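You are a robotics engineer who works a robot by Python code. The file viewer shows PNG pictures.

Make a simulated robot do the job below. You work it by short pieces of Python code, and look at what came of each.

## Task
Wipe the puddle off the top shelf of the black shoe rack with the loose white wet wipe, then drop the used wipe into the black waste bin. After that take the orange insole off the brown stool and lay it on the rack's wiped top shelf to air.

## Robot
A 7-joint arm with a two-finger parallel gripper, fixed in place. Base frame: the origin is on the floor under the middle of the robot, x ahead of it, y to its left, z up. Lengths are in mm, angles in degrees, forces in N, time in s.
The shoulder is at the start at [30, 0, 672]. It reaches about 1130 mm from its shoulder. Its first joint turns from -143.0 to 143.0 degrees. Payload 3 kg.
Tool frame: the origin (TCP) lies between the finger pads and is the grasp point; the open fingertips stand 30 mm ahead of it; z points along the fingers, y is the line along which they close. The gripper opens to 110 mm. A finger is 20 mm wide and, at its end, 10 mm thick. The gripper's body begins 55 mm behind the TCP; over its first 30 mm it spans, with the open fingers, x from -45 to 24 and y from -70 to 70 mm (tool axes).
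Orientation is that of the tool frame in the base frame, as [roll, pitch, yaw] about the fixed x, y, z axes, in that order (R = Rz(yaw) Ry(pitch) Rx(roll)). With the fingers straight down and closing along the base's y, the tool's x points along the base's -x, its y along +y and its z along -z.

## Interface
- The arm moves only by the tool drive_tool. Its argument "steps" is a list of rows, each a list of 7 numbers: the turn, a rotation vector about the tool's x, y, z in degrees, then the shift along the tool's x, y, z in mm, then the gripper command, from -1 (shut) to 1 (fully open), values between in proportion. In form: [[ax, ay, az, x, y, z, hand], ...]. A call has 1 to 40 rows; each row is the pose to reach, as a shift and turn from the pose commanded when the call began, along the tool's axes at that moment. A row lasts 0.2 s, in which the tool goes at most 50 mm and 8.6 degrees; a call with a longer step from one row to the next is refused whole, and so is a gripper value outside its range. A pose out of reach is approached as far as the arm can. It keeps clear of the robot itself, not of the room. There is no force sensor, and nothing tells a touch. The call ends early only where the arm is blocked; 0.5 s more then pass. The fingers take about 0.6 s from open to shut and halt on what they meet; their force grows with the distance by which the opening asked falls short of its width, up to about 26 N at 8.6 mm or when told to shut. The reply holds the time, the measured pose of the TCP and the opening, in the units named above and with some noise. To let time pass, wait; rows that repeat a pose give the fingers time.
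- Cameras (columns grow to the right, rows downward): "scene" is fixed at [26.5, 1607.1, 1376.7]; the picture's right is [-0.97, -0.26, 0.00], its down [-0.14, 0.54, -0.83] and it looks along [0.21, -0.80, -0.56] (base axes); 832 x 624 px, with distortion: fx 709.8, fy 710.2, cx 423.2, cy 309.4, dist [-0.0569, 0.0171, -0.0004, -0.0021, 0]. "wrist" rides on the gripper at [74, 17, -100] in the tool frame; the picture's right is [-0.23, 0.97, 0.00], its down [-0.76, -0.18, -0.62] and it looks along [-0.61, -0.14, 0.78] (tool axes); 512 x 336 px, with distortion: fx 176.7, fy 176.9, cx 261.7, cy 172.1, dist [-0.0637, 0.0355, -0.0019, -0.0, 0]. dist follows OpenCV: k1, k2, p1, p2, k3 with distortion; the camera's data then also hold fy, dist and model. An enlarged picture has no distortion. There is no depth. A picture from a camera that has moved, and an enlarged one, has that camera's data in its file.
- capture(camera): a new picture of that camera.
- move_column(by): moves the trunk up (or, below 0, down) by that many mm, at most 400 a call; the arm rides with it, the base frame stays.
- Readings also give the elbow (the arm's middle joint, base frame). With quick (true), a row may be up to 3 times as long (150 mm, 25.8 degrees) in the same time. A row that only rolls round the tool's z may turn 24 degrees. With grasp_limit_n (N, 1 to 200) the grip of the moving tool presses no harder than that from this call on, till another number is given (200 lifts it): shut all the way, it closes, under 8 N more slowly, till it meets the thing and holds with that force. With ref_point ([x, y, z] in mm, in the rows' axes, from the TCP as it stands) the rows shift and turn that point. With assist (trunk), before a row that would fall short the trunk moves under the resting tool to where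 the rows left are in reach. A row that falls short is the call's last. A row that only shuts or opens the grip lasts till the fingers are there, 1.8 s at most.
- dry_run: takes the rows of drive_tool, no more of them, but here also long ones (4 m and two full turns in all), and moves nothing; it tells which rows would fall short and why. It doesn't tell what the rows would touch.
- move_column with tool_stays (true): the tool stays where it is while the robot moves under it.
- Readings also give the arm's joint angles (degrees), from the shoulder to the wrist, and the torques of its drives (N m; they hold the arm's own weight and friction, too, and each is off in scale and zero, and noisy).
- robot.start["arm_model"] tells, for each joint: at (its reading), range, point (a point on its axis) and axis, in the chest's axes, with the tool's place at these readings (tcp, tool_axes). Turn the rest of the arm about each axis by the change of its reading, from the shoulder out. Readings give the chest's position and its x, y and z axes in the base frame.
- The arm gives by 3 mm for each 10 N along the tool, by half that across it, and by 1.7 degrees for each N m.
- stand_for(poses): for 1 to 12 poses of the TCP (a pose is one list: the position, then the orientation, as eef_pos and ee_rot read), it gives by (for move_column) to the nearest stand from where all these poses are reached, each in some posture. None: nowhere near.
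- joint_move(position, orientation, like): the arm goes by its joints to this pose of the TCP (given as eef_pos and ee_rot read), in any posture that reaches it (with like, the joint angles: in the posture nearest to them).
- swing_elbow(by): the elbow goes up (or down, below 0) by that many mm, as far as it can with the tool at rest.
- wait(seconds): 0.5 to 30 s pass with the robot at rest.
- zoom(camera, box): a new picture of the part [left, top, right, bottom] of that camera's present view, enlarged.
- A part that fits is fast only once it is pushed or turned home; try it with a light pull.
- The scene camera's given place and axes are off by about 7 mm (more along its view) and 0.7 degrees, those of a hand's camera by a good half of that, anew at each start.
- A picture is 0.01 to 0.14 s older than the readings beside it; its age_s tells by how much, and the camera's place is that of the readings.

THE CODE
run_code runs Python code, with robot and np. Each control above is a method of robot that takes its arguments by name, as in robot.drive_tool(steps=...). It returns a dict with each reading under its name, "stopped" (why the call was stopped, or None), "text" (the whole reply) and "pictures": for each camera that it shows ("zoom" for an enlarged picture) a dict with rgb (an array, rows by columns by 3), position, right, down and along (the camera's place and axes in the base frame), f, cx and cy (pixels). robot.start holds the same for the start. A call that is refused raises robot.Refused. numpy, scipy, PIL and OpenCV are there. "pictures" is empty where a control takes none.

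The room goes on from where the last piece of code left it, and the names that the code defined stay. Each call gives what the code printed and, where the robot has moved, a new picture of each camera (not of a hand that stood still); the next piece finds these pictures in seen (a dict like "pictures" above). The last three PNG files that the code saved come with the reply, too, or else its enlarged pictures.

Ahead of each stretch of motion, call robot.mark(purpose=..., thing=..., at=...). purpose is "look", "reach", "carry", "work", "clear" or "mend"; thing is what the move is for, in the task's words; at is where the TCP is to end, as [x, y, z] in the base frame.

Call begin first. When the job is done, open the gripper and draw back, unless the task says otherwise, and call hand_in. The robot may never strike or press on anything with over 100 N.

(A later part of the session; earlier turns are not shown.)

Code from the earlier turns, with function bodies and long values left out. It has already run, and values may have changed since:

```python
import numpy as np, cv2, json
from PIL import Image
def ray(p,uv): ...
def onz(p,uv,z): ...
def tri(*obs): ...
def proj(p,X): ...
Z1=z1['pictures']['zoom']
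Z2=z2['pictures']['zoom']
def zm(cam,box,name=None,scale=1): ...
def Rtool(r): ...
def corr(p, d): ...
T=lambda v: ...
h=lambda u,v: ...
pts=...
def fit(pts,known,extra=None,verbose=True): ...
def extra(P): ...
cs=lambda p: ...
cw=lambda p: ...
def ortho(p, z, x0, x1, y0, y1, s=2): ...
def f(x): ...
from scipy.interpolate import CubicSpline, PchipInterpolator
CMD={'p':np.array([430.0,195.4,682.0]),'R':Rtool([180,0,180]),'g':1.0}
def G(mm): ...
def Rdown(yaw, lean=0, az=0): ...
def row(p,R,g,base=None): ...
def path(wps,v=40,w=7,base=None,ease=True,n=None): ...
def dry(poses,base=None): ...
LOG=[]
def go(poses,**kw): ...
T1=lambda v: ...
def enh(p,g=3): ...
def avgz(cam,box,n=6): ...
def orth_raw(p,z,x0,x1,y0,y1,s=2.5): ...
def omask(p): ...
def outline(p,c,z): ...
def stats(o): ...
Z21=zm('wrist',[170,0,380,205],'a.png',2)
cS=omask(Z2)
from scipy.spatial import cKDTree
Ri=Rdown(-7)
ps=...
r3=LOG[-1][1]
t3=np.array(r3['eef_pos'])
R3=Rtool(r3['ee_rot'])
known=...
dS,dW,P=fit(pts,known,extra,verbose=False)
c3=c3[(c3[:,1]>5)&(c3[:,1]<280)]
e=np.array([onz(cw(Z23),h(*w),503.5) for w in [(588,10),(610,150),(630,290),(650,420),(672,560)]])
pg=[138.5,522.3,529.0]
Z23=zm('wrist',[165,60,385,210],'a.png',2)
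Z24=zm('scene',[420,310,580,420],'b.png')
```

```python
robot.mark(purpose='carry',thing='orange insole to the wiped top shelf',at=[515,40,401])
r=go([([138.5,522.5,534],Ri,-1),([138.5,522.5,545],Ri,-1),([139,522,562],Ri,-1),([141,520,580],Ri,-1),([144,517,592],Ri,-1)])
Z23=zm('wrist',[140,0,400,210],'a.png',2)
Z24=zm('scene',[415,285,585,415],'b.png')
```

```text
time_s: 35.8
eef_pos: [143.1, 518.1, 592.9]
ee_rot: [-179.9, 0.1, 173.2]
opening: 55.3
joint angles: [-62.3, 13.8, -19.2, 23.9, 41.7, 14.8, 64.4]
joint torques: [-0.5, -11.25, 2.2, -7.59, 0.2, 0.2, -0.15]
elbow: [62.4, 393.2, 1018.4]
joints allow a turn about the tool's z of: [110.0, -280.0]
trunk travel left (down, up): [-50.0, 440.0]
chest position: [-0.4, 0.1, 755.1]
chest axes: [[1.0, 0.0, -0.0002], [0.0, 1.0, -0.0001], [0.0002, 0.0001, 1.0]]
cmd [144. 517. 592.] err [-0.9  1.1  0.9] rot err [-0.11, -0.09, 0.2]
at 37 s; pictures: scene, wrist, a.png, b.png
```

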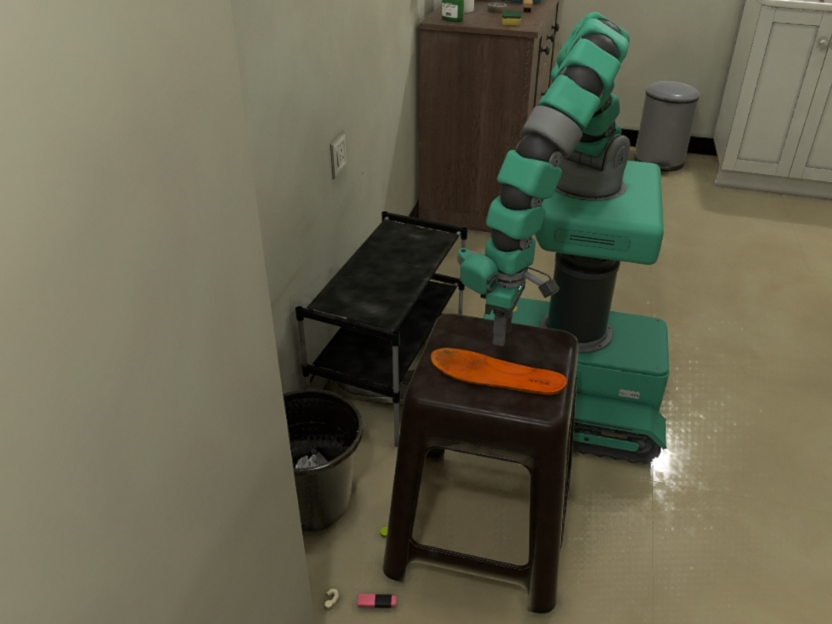

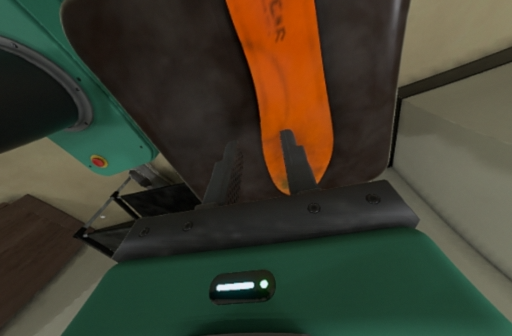

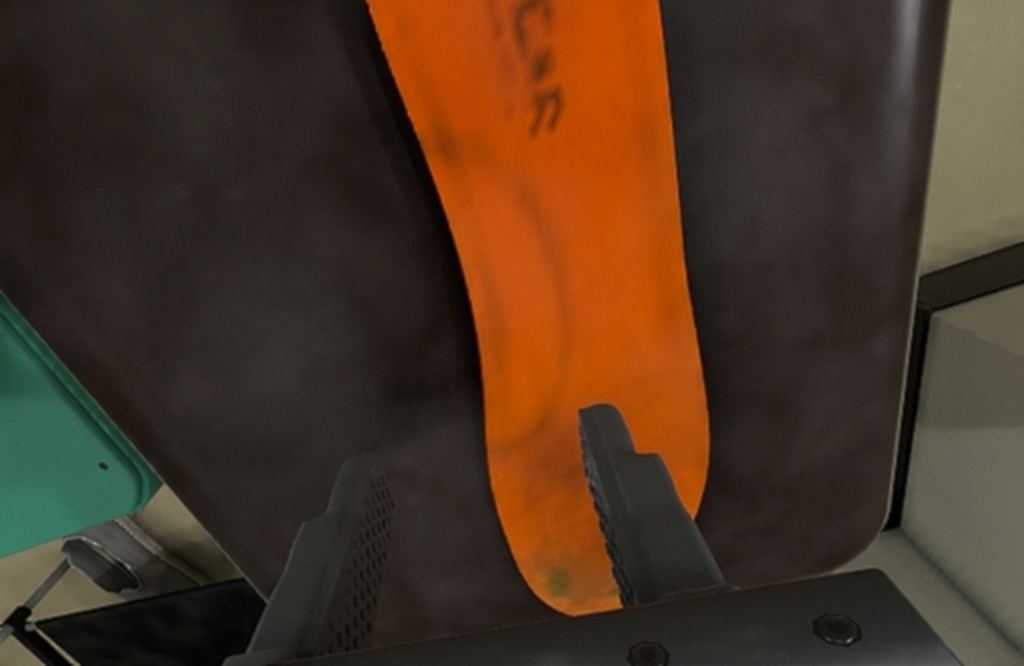

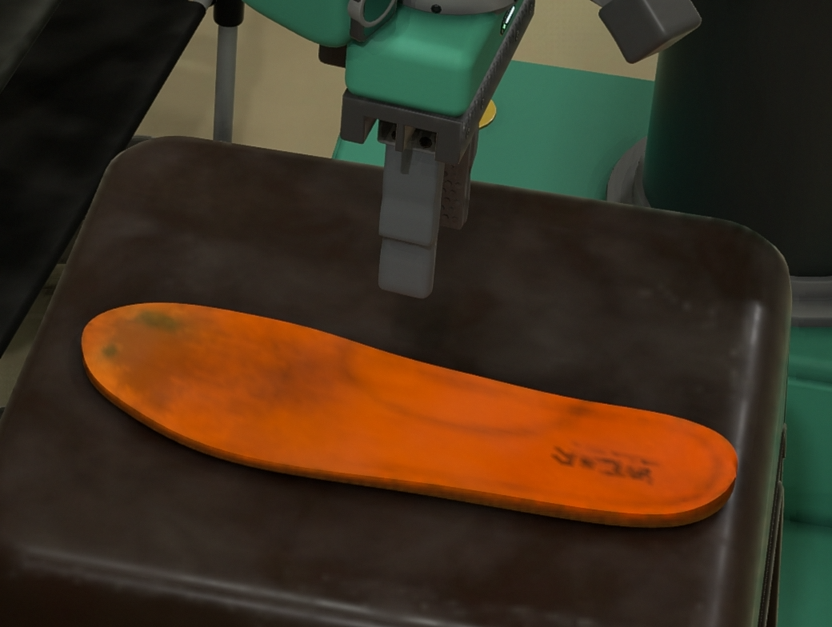

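```python
r4=LOG[-1][1];t4=np.array(r4['eef_pos']);R4=Rtool(r4['ee_rot'])
def intool(p,uv,axis,val,t,R):
    o,d=ray(p,uv);o=R.T@(o-t);d=R.T@d;return o+d*(val-o[axis])/d[axis]
print('tips now',intool(cw(Z23),h(378,455),2,30,t4,R4),intool(cw(Z23),h(579,407),2,30,t4,R4))
W4=seen['wrist']
Zs=zm('scene',[420,325,580,410])
c4=omask(Zs)
o=outline(cs(Zs),c4,505);print(stats(o),o.min(0),o.max(0))
a=ortho(cs(Zs),505,0,320,440,640,2.5);b=ortho(cw(Z23),505,0,320,440,640,2.5)
Image.fromarray(np.hstack([a,b])).save('a.png')
def edges(p,z_hi,z_lo,xs):
    c=omask(p);A=np.array([onz(cw(p),uv,z_hi)[:2] for uv in c]);B=np.array([onz(cw(p),uv,z_lo)[:2] for uv in c])
    for x in xs:
        a=A[abs(A[:,0]-x)<1.2];b=B[abs(B[:,0]-x)<1.2]
        if len(a) and len(b): print(x,round(b[:,1].min(),1),round(a[:,1].max(),1),'w',round(a[:,1].max()-b[:,1].min(),1),'mid',round((a[:,1].max()+b[:,1].min())/2,1))
edges(Z23,505.5,507,range(80,200,10))
print('before');edges(Z21,505.5,507,range(80,200,10))
```

```text
tips now [  8.6 -28.3  30. ] [10.2 27.4 30. ]
(array([148.9, 552.8]), np.float64(-4.642842839699365)) [ 11.3 503. ] [279.6 598.2]
80 524.2 591.7 w 67.5 mid 558.0
90 524.4 591.7 w 67.3 mid 558.1
100 523.8 591.5 w 67.6 mid 557.6
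110 523.2 591.0 w 67.8 mid 557.1
120 521.8 590.9 w 69.1 mid 556.3
130 520.0 590.7 w 70.7 mid 555.4
140 517.9 590.8 w 72.9 mid 554.4
150 515.0 591.6 w 76.6 mid 553.3
160 511.4 592.0 w 80.5 mid 551.7
170 508.7 591.8 w 83.1 mid 550.2
180 506.0 592.1 w 86.1 mid 549.1
190 504.7 592.0 w 87.3 mid 548.3
before
80 496.8 562.4 w 65.6 mid 529.6
90 496.0 561.8 w 65.8 mid 528.9
100 494.8 561.2 w 66.5 mid 528.0
110 493.1 560.2 w 67.1 mid 526.7
120 490.9 559.2 w 68.3 mid 525.0
130 488.5 558.7 w 70.2 mid 523.6
140 485.7 558.2 w 72.6 mid 522.0
150 482.0 557.8 w 75.7 mid 519.9
160 478.6 556.9 w 78.3 mid 517.7
170 474.2 556.5 w 82.3 mid 515.4
180 470.6 556.3 w 85.7 mid 513.5
190 468.4 555.4 w 87.0 mid 511.9
at 38 s; pictures: a.png
```

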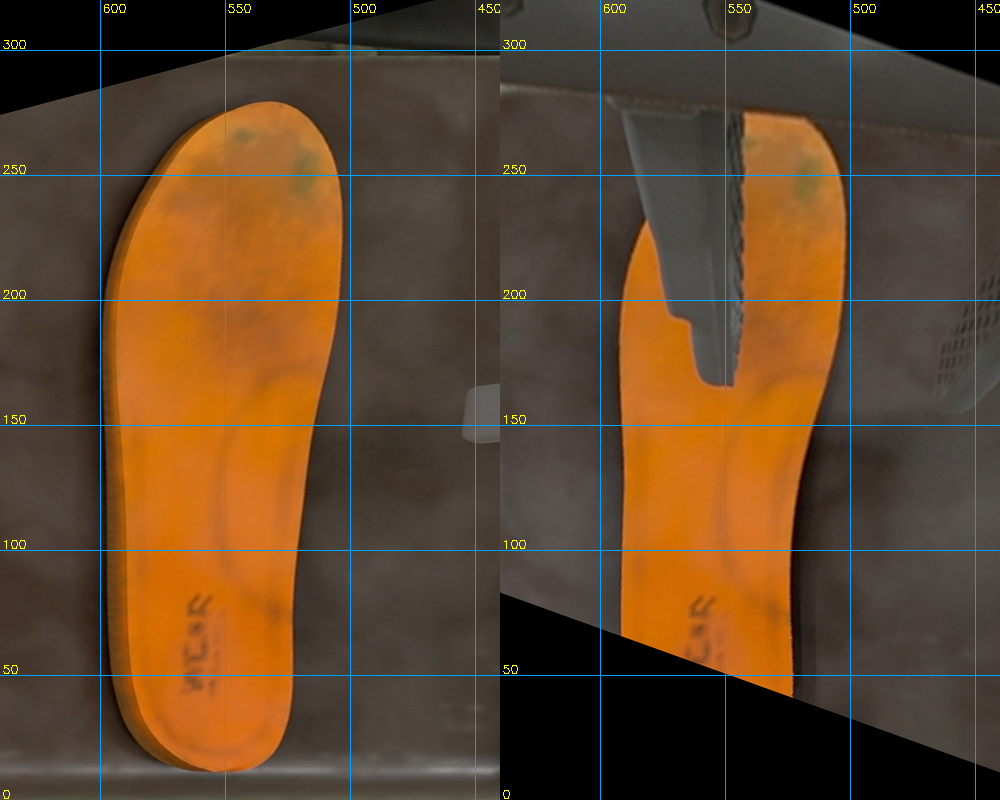

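```python
Ri=Rdown(-5)
robot.mark(purpose='mend',thing='orange insole, gripped anew after it slipped',at=[130,555,529.5])
ps=[([141,526,589],Rdown(-6.5),G(92)),([135,544,578],Rdown(-5.5),G(92)),([131.5,553.5,562],Ri,G(92)),([130.7,554.7,546],Ri,G(92)),([130.7,554.7,535],Ri,G(92)),([130.7,554.7,530.5],Ri,G(92)),([130.7,554.7,529.3],Ri,G(92))]
r=go(ps,grasp_limit_n=6)
Z23=zm('wrist',[165,60,385,210],'a.png',2)
Z24=zm('scene',[420,320,580,430],'b.png')
edges(Z23,505.5,507,range(100,170,10))
```

```text
time_s: 40.0
eef_pos: [130.7, 555.4, 529.7]
ee_rot: [-180.0, -0.1, 174.9]
opening: 92.1
joint angles: [-58.8, 17.4, -22.2, 20.9, 39.5, 14.2, 70.4]
joint torques: [0.26, -8.9, 2.11, 0.74, -0.06, 0.23, -0.07]
elbow: [69.5, 420.3, 959.9]
joints allow a turn about the tool's z of: [100.0, -270.0]
trunk travel left (down, up): [-50.0, 440.0]
chest position: [-0.4, 0.0, 755.1]
chest axes: [[1.0, 0.0, -0.0002], [0.0, 1.0, -0.0001], [0.0002, 0.0001, 1.0]]
cmd [130.7 554.7 529.3] err [0.  0.7 0.4] rot err [0.01, 0.1, -0.1]
100 526.0 592.2 w 66.1 mid 559.1
110 525.0 592.2 w 67.2 mid 558.6
120 523.8 592.2 w 68.4 mid 558.0
130 522.3 592.1 w 69.8 mid 557.2
140 519.9 592.3 w 72.3 mid 556.1
150 517.1 593.0 w 75.9 mid 555.1
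160 514.2 593.6 w 79.4 mid 553.9
at 40 s; pictures: scene, wrist, a.png, b.png
```

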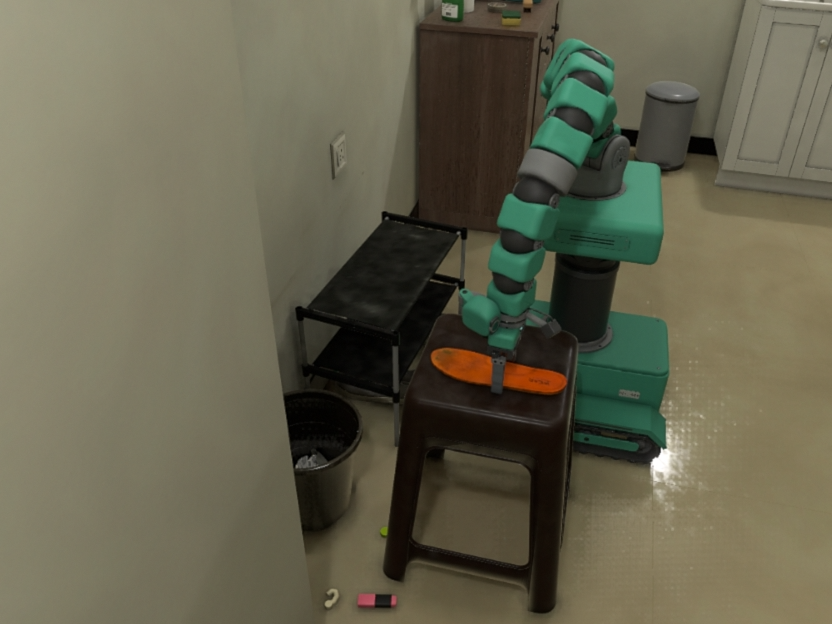

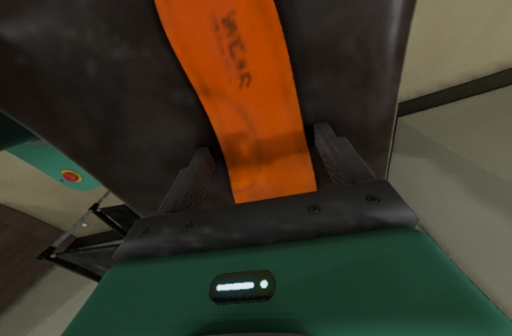

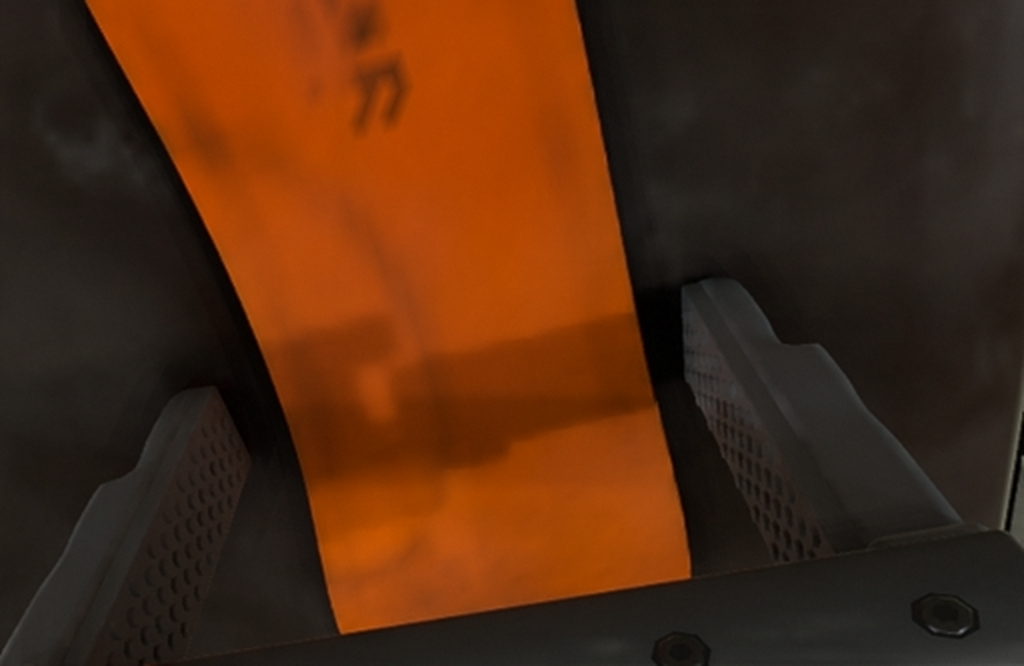

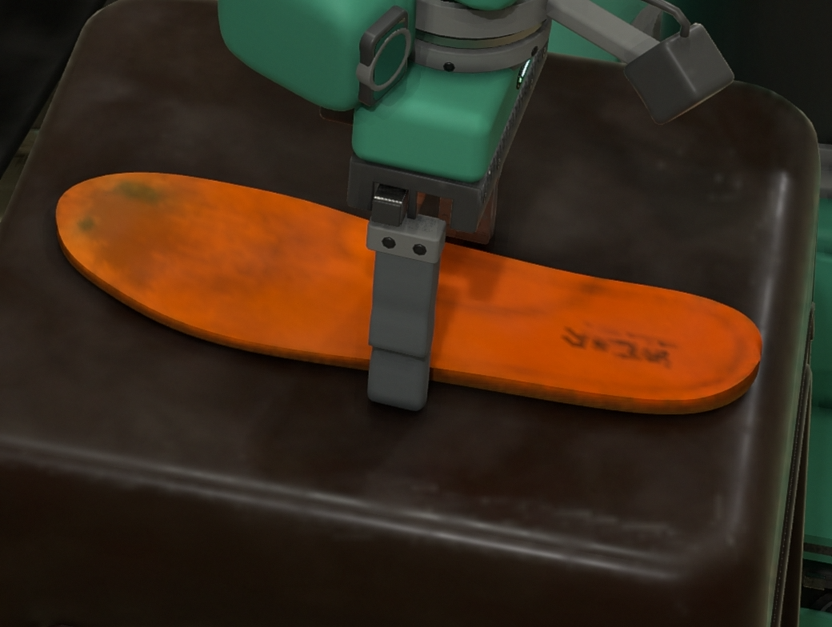

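```python
pg=[130.7,555.2,529.4]
GH=G(67)
r=go([(pg,Ri,G(78)),(pg,Ri,GH),(pg,Ri,GH)])
Z25=zm('wrist',[165,60,385,210],'a.png',2)
Z26=zm('scene',[465,345,535,400],'b.png')
```

```text
time_s: 42.5
eef_pos: [130.5, 555.6, 529.1]
ee_rot: [-180.0, 0.0, 174.9]
opening: 68.1
joint angles: [-58.6, 17.4, -22.3, 20.8, 39.2, 14.2, 70.7]
joint torques: [-0.05, -8.54, 2.33, -2.7, -0.08, 0.32, -0.08]
elbow: [70.9, 427.1, 959.0]
joints allow a turn about the tool's z of: [100.0, -260.0]
trunk travel left (down, up): [-50.0, 440.0]
chest position: [-0.4, 0.0, 755.1]
chest axes: [[1.0, 0.0, -0.0001], [0.0, 1.0, 0.0], [0.0001, 0.0, 1.0]]
cmd [130.7 555.2 529.4] err [-0.2  0.4 -0.3] rot err [-0.0, 0.0, -0.1]
at 42 s; pictures: scene, wrist, a.png, b.png
```

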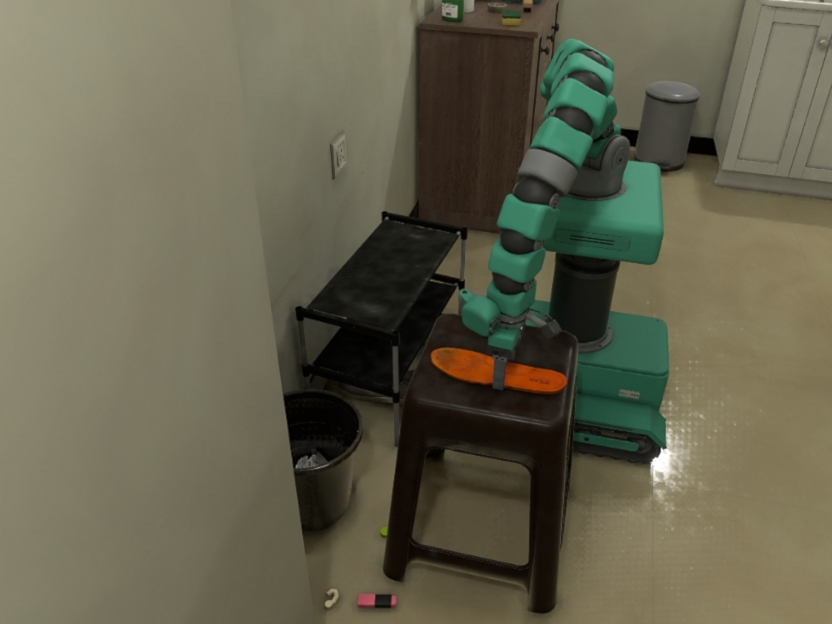

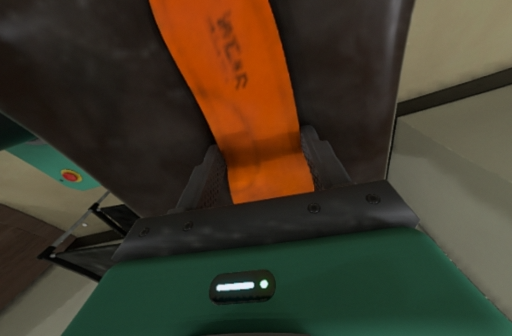

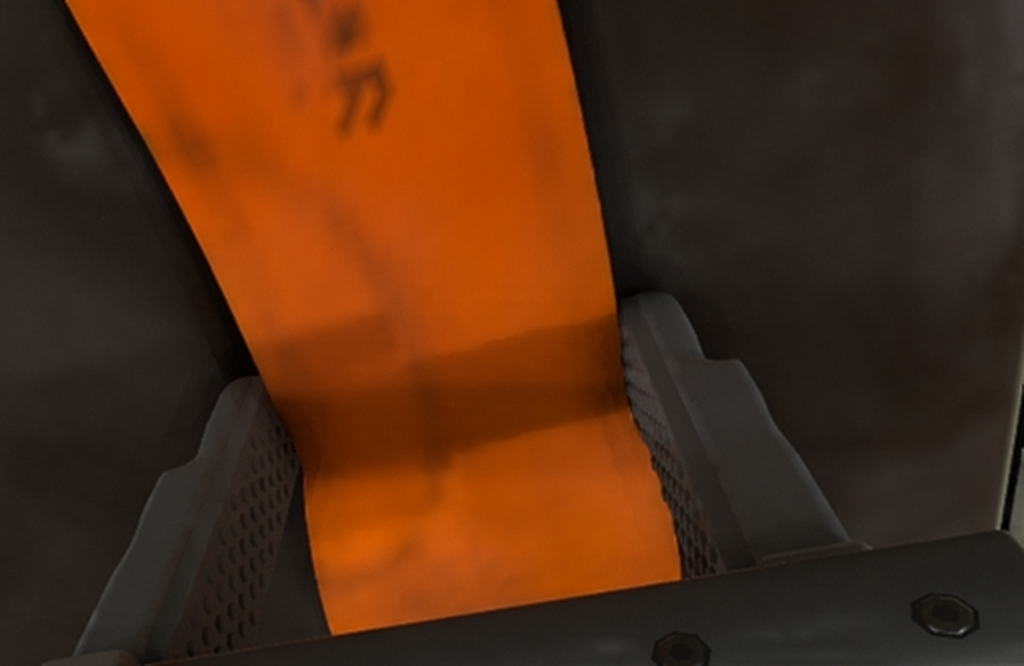

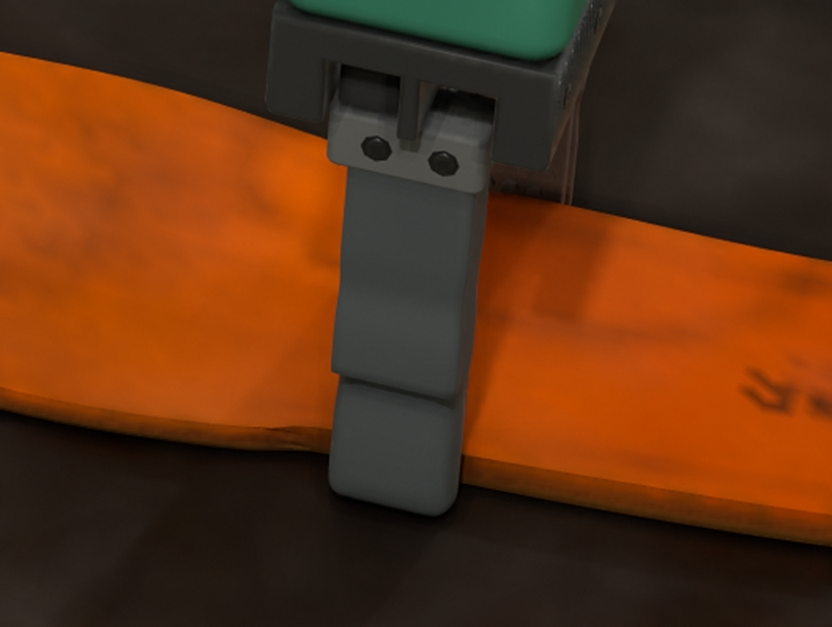

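```python
robot.mark(purpose='carry',thing='orange insole to the wiped top shelf',at=[515,40,401])
r=go([([130.7,555.2,z],Ri,GH) for z in (532,537,545,555,565,573,577)])
Z27=zm('wrist',[140,0,400,210],'a.png',2)
Z28=zm('scene',[415,300,585,425],'b.png')
```

```text
time_s: 44.3
eef_pos: [131.1, 554.7, 578.6]
ee_rot: [-180.0, 0.0, 174.9]
opening: 68.1
joint angles: [-59.2, 15.5, -21.8, 21.0, 39.7, 16.0, 69.9]
joint torques: [-0.14, -11.07, 3.0, -5.04, -0.08, -0.24, -0.08]
elbow: [59.7, 412.0, 994.7]
joints allow a turn about the tool's z of: [100.0, -270.0]
trunk travel left (down, up): [-50.0, 440.0]
chest position: [-0.4, 0.1, 755.1]
chest axes: [[1.0, 0.0, -0.0002], [0.0, 1.0, -0.0001], [0.0002, 0.0001, 1.0]]
cmd [130.7 555.2 577. ] err [ 0.4 -0.5  1.6] rot err [-0.0, 0.0, -0.1]
at 44 s; pictures: scene, wrist, a.png, b.png
```

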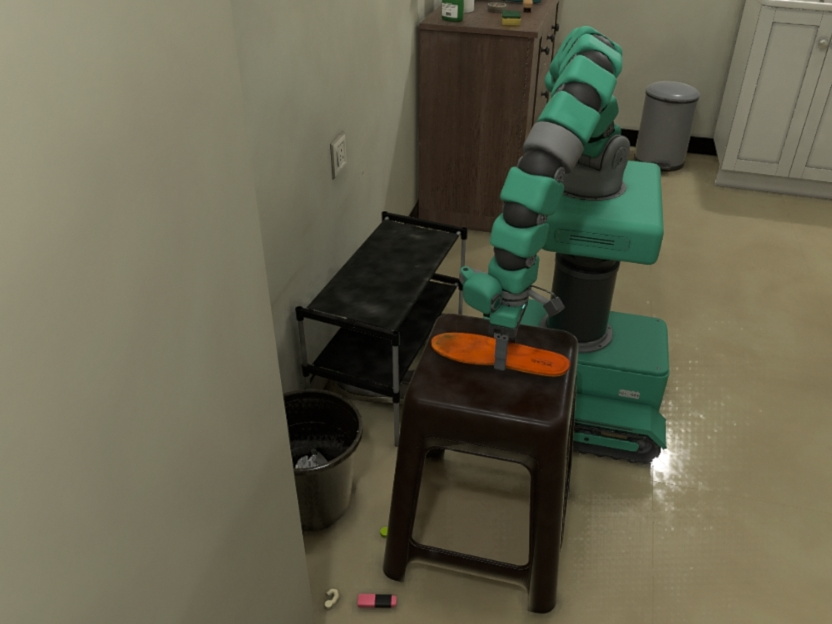

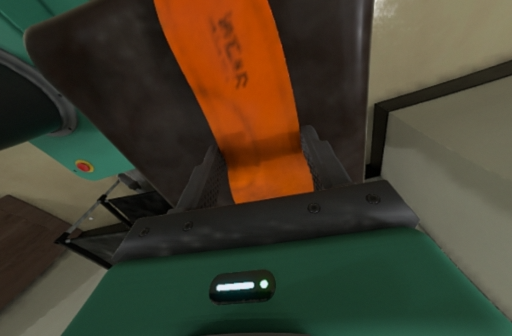

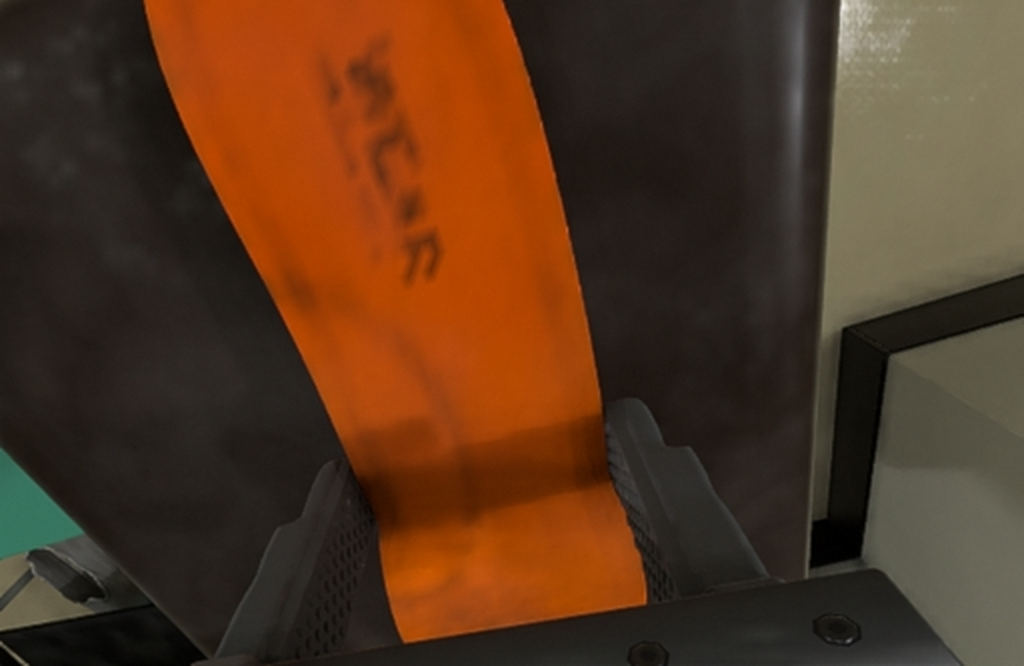

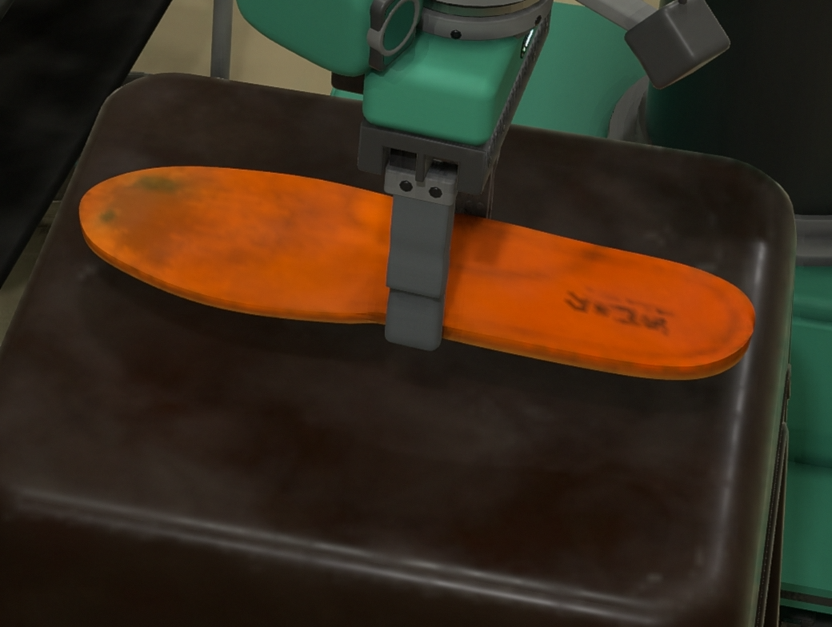

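```python
Z29=zm('wrist',[165,60,385,210])
Image.fromarray(np.vstack([np.hstack([Z25['rgb'],Z29['rgb']])])[110:290]).resize((2048,360),Image.LANCZOS).save('a.png')
A=avgz('scene',[300,205,480,345],3)
now=orth_raw(cs(A),368,360,690,-280,310,1.6);st=orth_raw(cs(Z1),368,360,690,-280,310,1.6)
d=cv2.GaussianBlur(now-st,(0,0),1.2)
Image.fromarray(np.vstack([np.clip((now-12)*6,0,255),np.clip(128+d*12,0,255)]).astype(np.uint8)).save('b.png')
def smooth(wps,N):
    Ps=np.array([CMD['p']]+[w[0] for w in wps],float);Y=np.array([wps[0][2]]+[w[1] for w in wps],float)
    s=np.r_[0,np.cumsum(np.linalg.norm(np.diff(Ps,axis=0),axis=1))]
    fp=PchipInterpolator(s,Ps);fy=PchipInterpolator(s,Y)
    inc=np.minimum(1,np.minimum((np.arange(N)+.7)/4,(N-np.arange(N)-.3)/5));t=np.cumsum(inc)/inc.sum()*s[-1]
    return [(fp(x),Rdown(float(fy(x))),GH) for x in t]
carry=smooth([([260,440,592],-24,-5),([425,285,555],-57),([505,110,485],-86),([520,30,440],-95.5)],24)
print(dry(carry+[([520,30,400],Rdown(-95.5),GH)]))
print(max(np.linalg.norm(carry[i+1][0]-carry[i][0]) for i in range(23)))
```

```text
every row is in reach
36.37262711563462
at 44 s; pictures: scene, wrist, b.png
```

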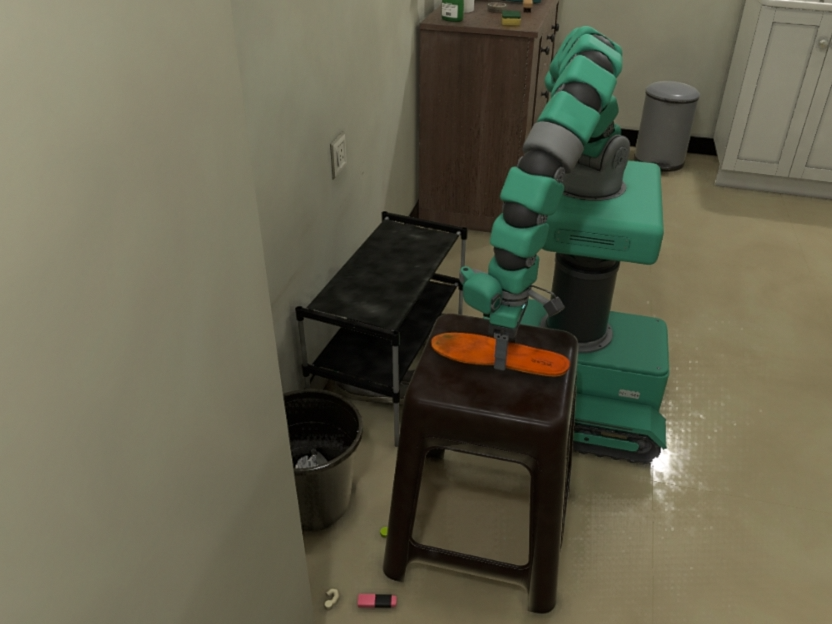

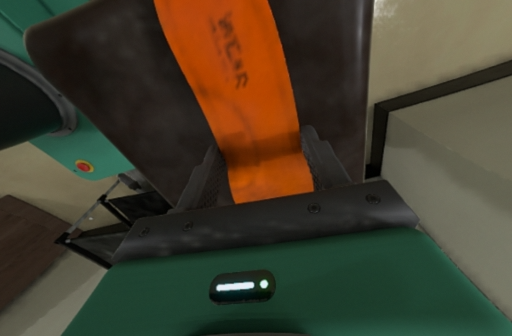

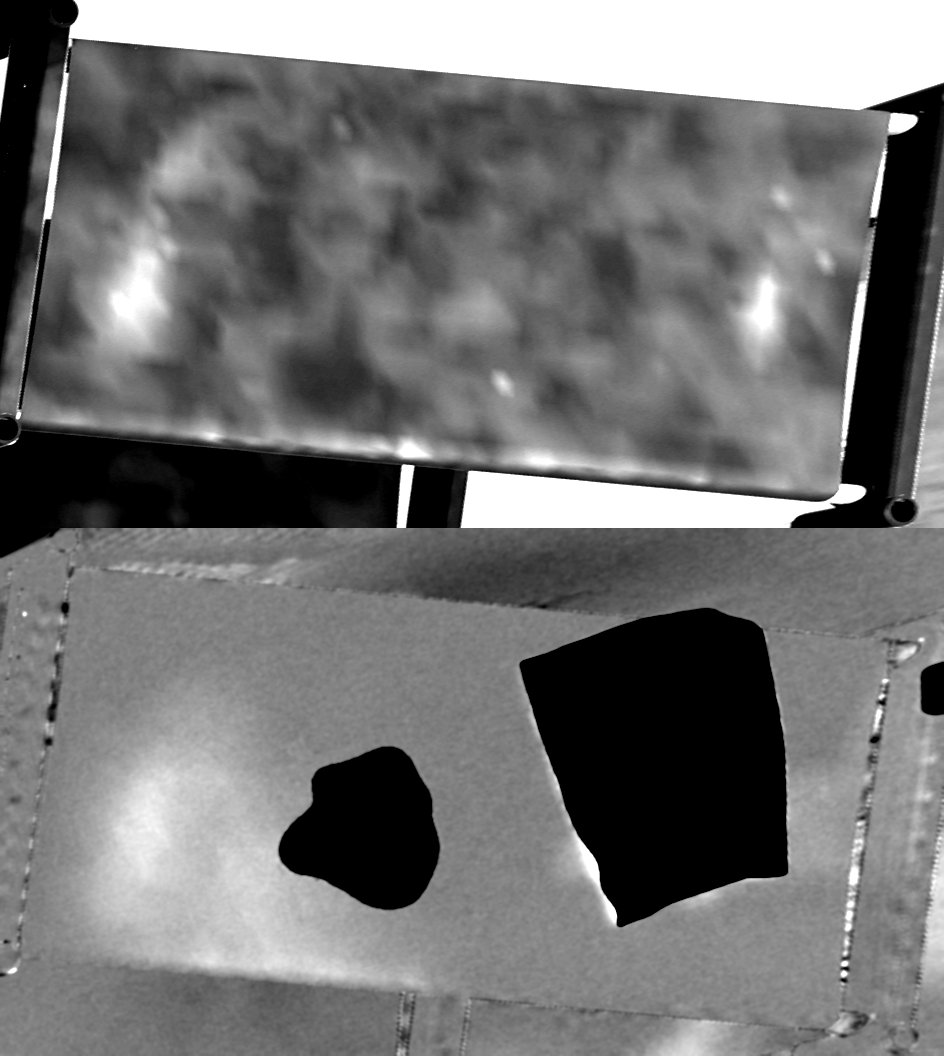

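View /workdir/runs/start0/a.png

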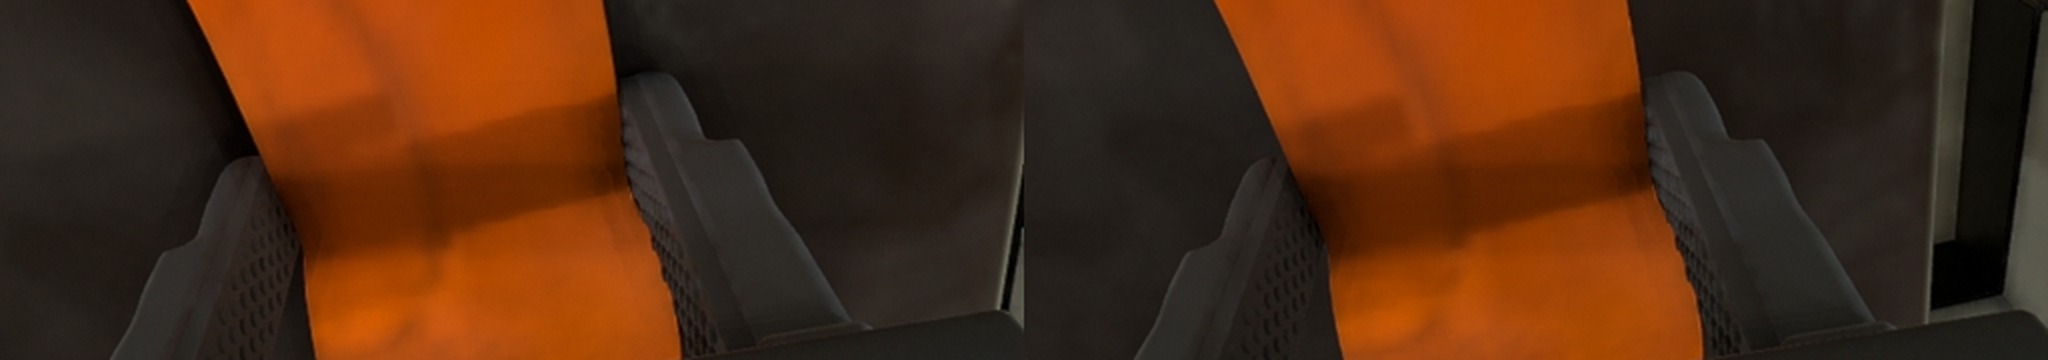

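```python
robot.mark(purpose='carry',thing='orange insole to the wiped top shelf',at=[520,30,400])
r=go(carry)
Z28=zm('scene',[300,195,480,345],'b.png')
```

```text
time_s: 49.5
eef_pos: [519.0, 31.1, 440.1]
ee_rot: [-180.0, 0.0, 84.8]
opening: 68.1
joint angles: [2.8, 19.7, -9.4, 26.6, 36.1, 5.4, 73.7]
joint torques: [0.37, -11.06, 0.39, -3.22, 0.05, -0.23, -0.03]
elbow: [464.9, 53.4, 912.0]
joints allow a turn about the tool's z of: [110.0, -300.0]
trunk travel left (down, up): [-50.0, 440.0]
chest position: [0.0, 0.0, 755.1]
chest axes: [[1.0, 0.0, -0.0006], [0.0, 1.0, 0.0], [0.0006, 0.0, 1.0]]
cmd [520.  30. 440.] err [-1.   1.1  0.1] rot err [0.0, 0.0, 0.3]
at 49 s; pictures: scene, wrist, b.png
```

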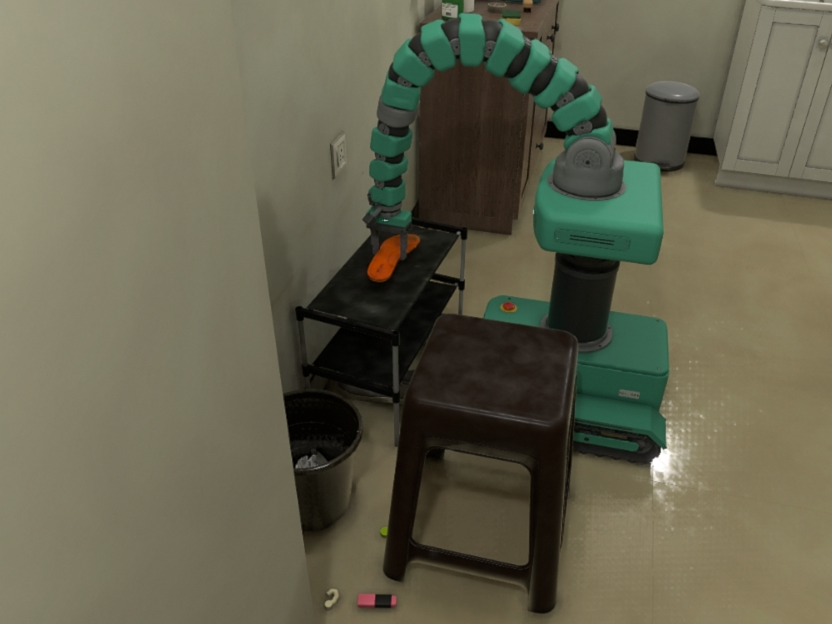

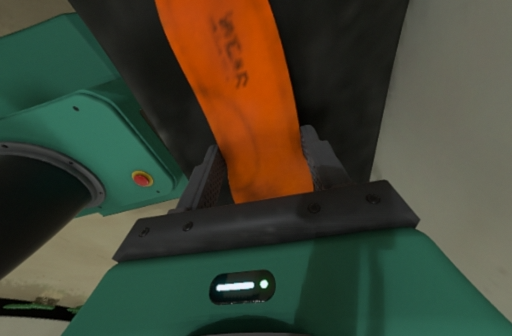

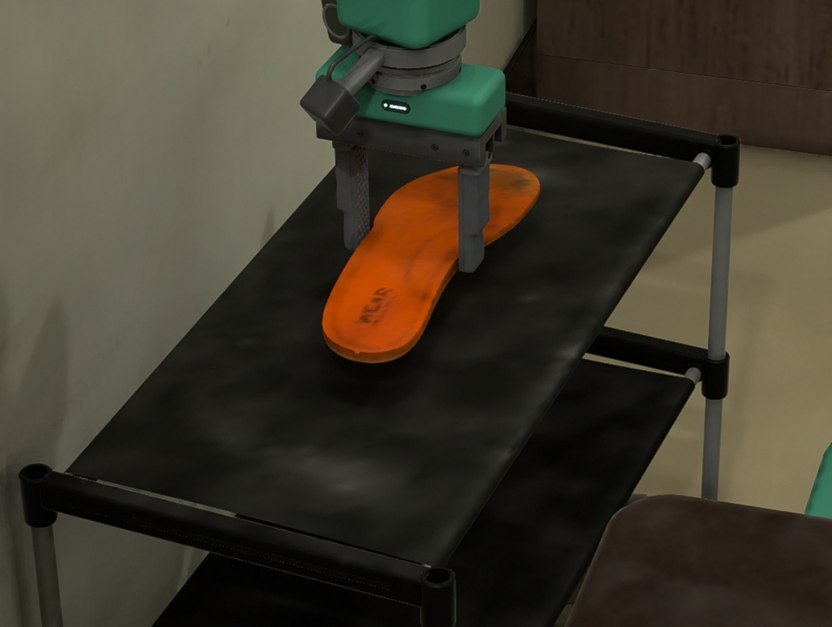

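```python
Rp=Rdown(-95.5)
r=go([([521,30,z],Rp,GH) for z in (432,420,409,402.5,400)])
robot.mark(purpose='clear',thing='orange insole',at=[470,40,570])
p0=[521,30,400]
r=go([(p0,Rp,G(96)),([521,30,400.3],Rp,G(96)),([521,30,408],Rp,G(100)),([520,30,432],Rp,G(106)),([514,31,470],Rp,1),([500,34,512],Rp,1),([484,37,547],Rp,1),([473,39.5,565],Rp,1),([470,40,570],Rp,1)],grasp_limit_n=200)
Z30=zm('scene',[285,195,485,350],'a.png')
Z31=zm('scene',[265,375,405,535],'b.png')
c=omask(Z30);o=outline(cs(Z30),c,373);print(stats(o),o.min(0),o.max(0))
Image.fromarray(np.vstack([ortho(cs(Z30),371,340,720,-300,340,1.4),ortho(cs(Z1),371,340,720,-300,340,1.4)])).save('c.png')
```

```text
time_s: 50.8
eef_pos: [522.4, 30.1, 400.3]
ee_rot: [-180.0, 0.0, 84.8]
opening: 68.1
joint angles: [3.8, 21.7, -9.7, 25.6, 36.1, 4.6, 74.0]
joint torques: [-0.48, -11.4, 0.43, -2.54, 0.03, -0.08, -0.2]
elbow: [479.6, 49.2, 870.8]
joints allow a turn about the tool's z of: [100.0, -300.0]
trunk travel left (down, up): [-50.0, 440.0]
chest position: [0.0, 0.0, 755.1]
chest axes: [[1.0, 0.0, -0.0007], [0.0, 1.0, 0.0], [0.0007, 0.0, 1.0]]
cmd [521.  30. 400.] err [1.4 0.1 0.3] rot err [0.0, 0.0, 0.3]
time_s: 53.6
eef_pos: [471.7, 39.4, 571.2]
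ee_rot: [179.9, 0.0, 84.8]
opening: 110.0
joint angles: [-1.5, 12.2, -9.0, 30.5, 37.0, 8.1, 73.3]
joint torques: [-0.16, -9.97, 0.2, -3.49, 0.05, -0.21, -0.02]
elbow: [389.1, 70.1, 1029.6]
joints allow a turn about the tool's z of: [110.0, -320.0]
trunk travel left (down, up): [-50.0, 440.0]
chest position: [0.0, 0.0, 755.1]
chest axes: [[1.0, 0.0, -0.0006], [0.0, 1.0, 0.0], [0.0006, 0.0, 1.0]]
cmd [470.  40. 570.] err [ 1.7 -0.6  1.2] rot err [-0.01, -0.1, 0.3]
(array([516.1,  13.5]), np.float64(84.91366560949201)) [ 466.6 -117.3] [558.2 158.3]
at 54 s; pictures: scene, wrist, a.png, b.png, c.png
```

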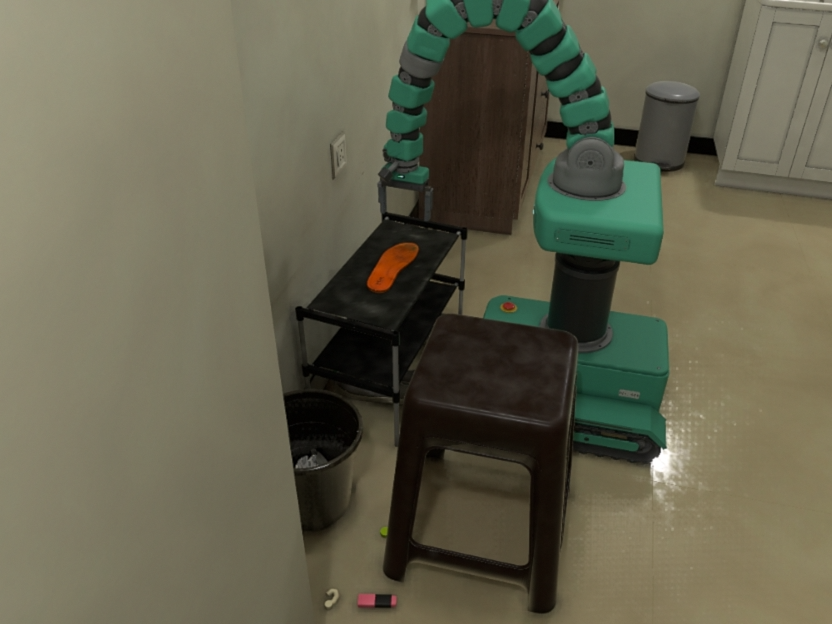

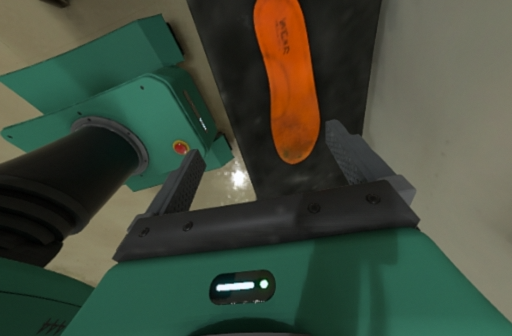

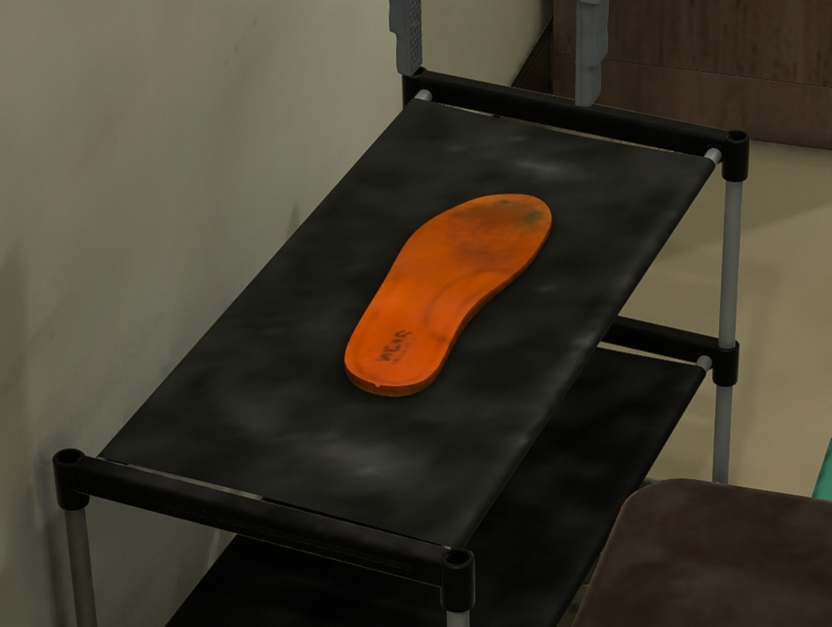

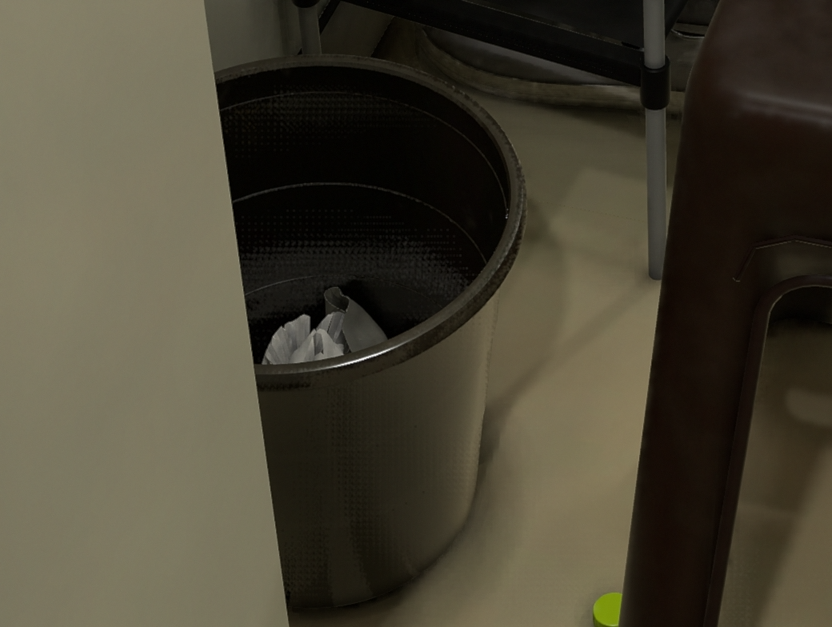

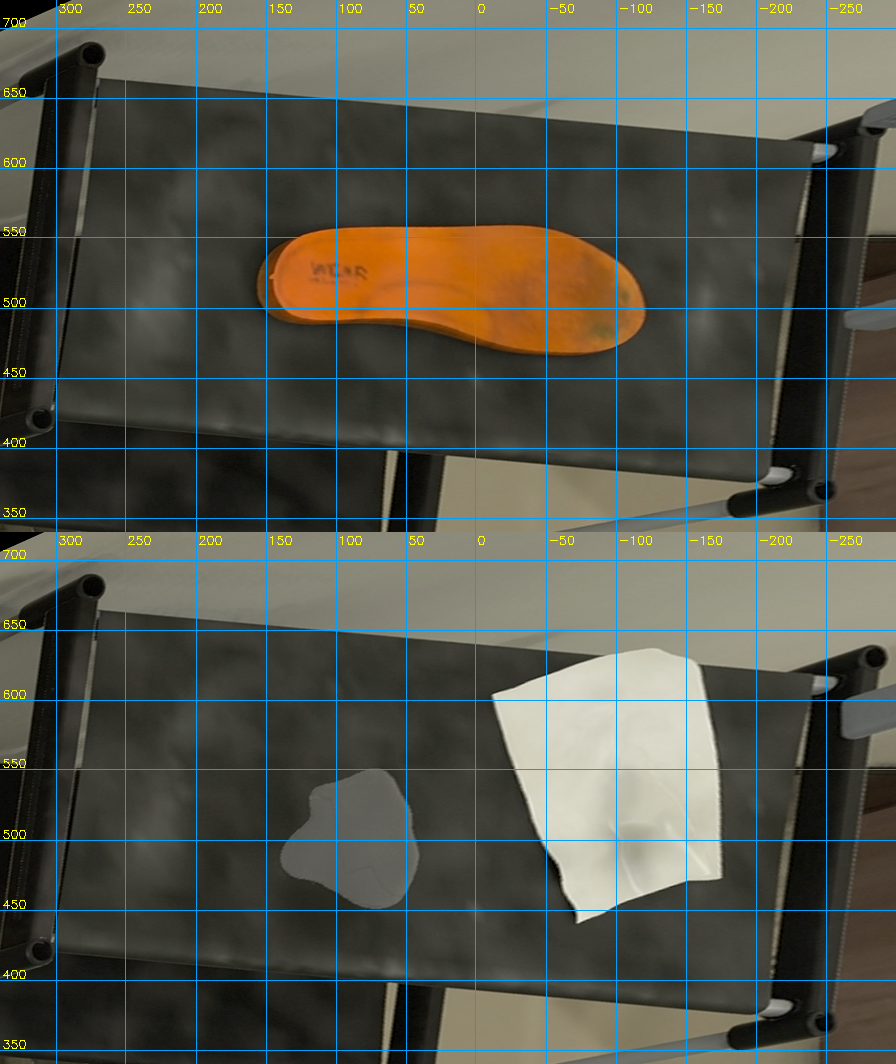

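Request:
hand_in()

```text
Handed in.
```

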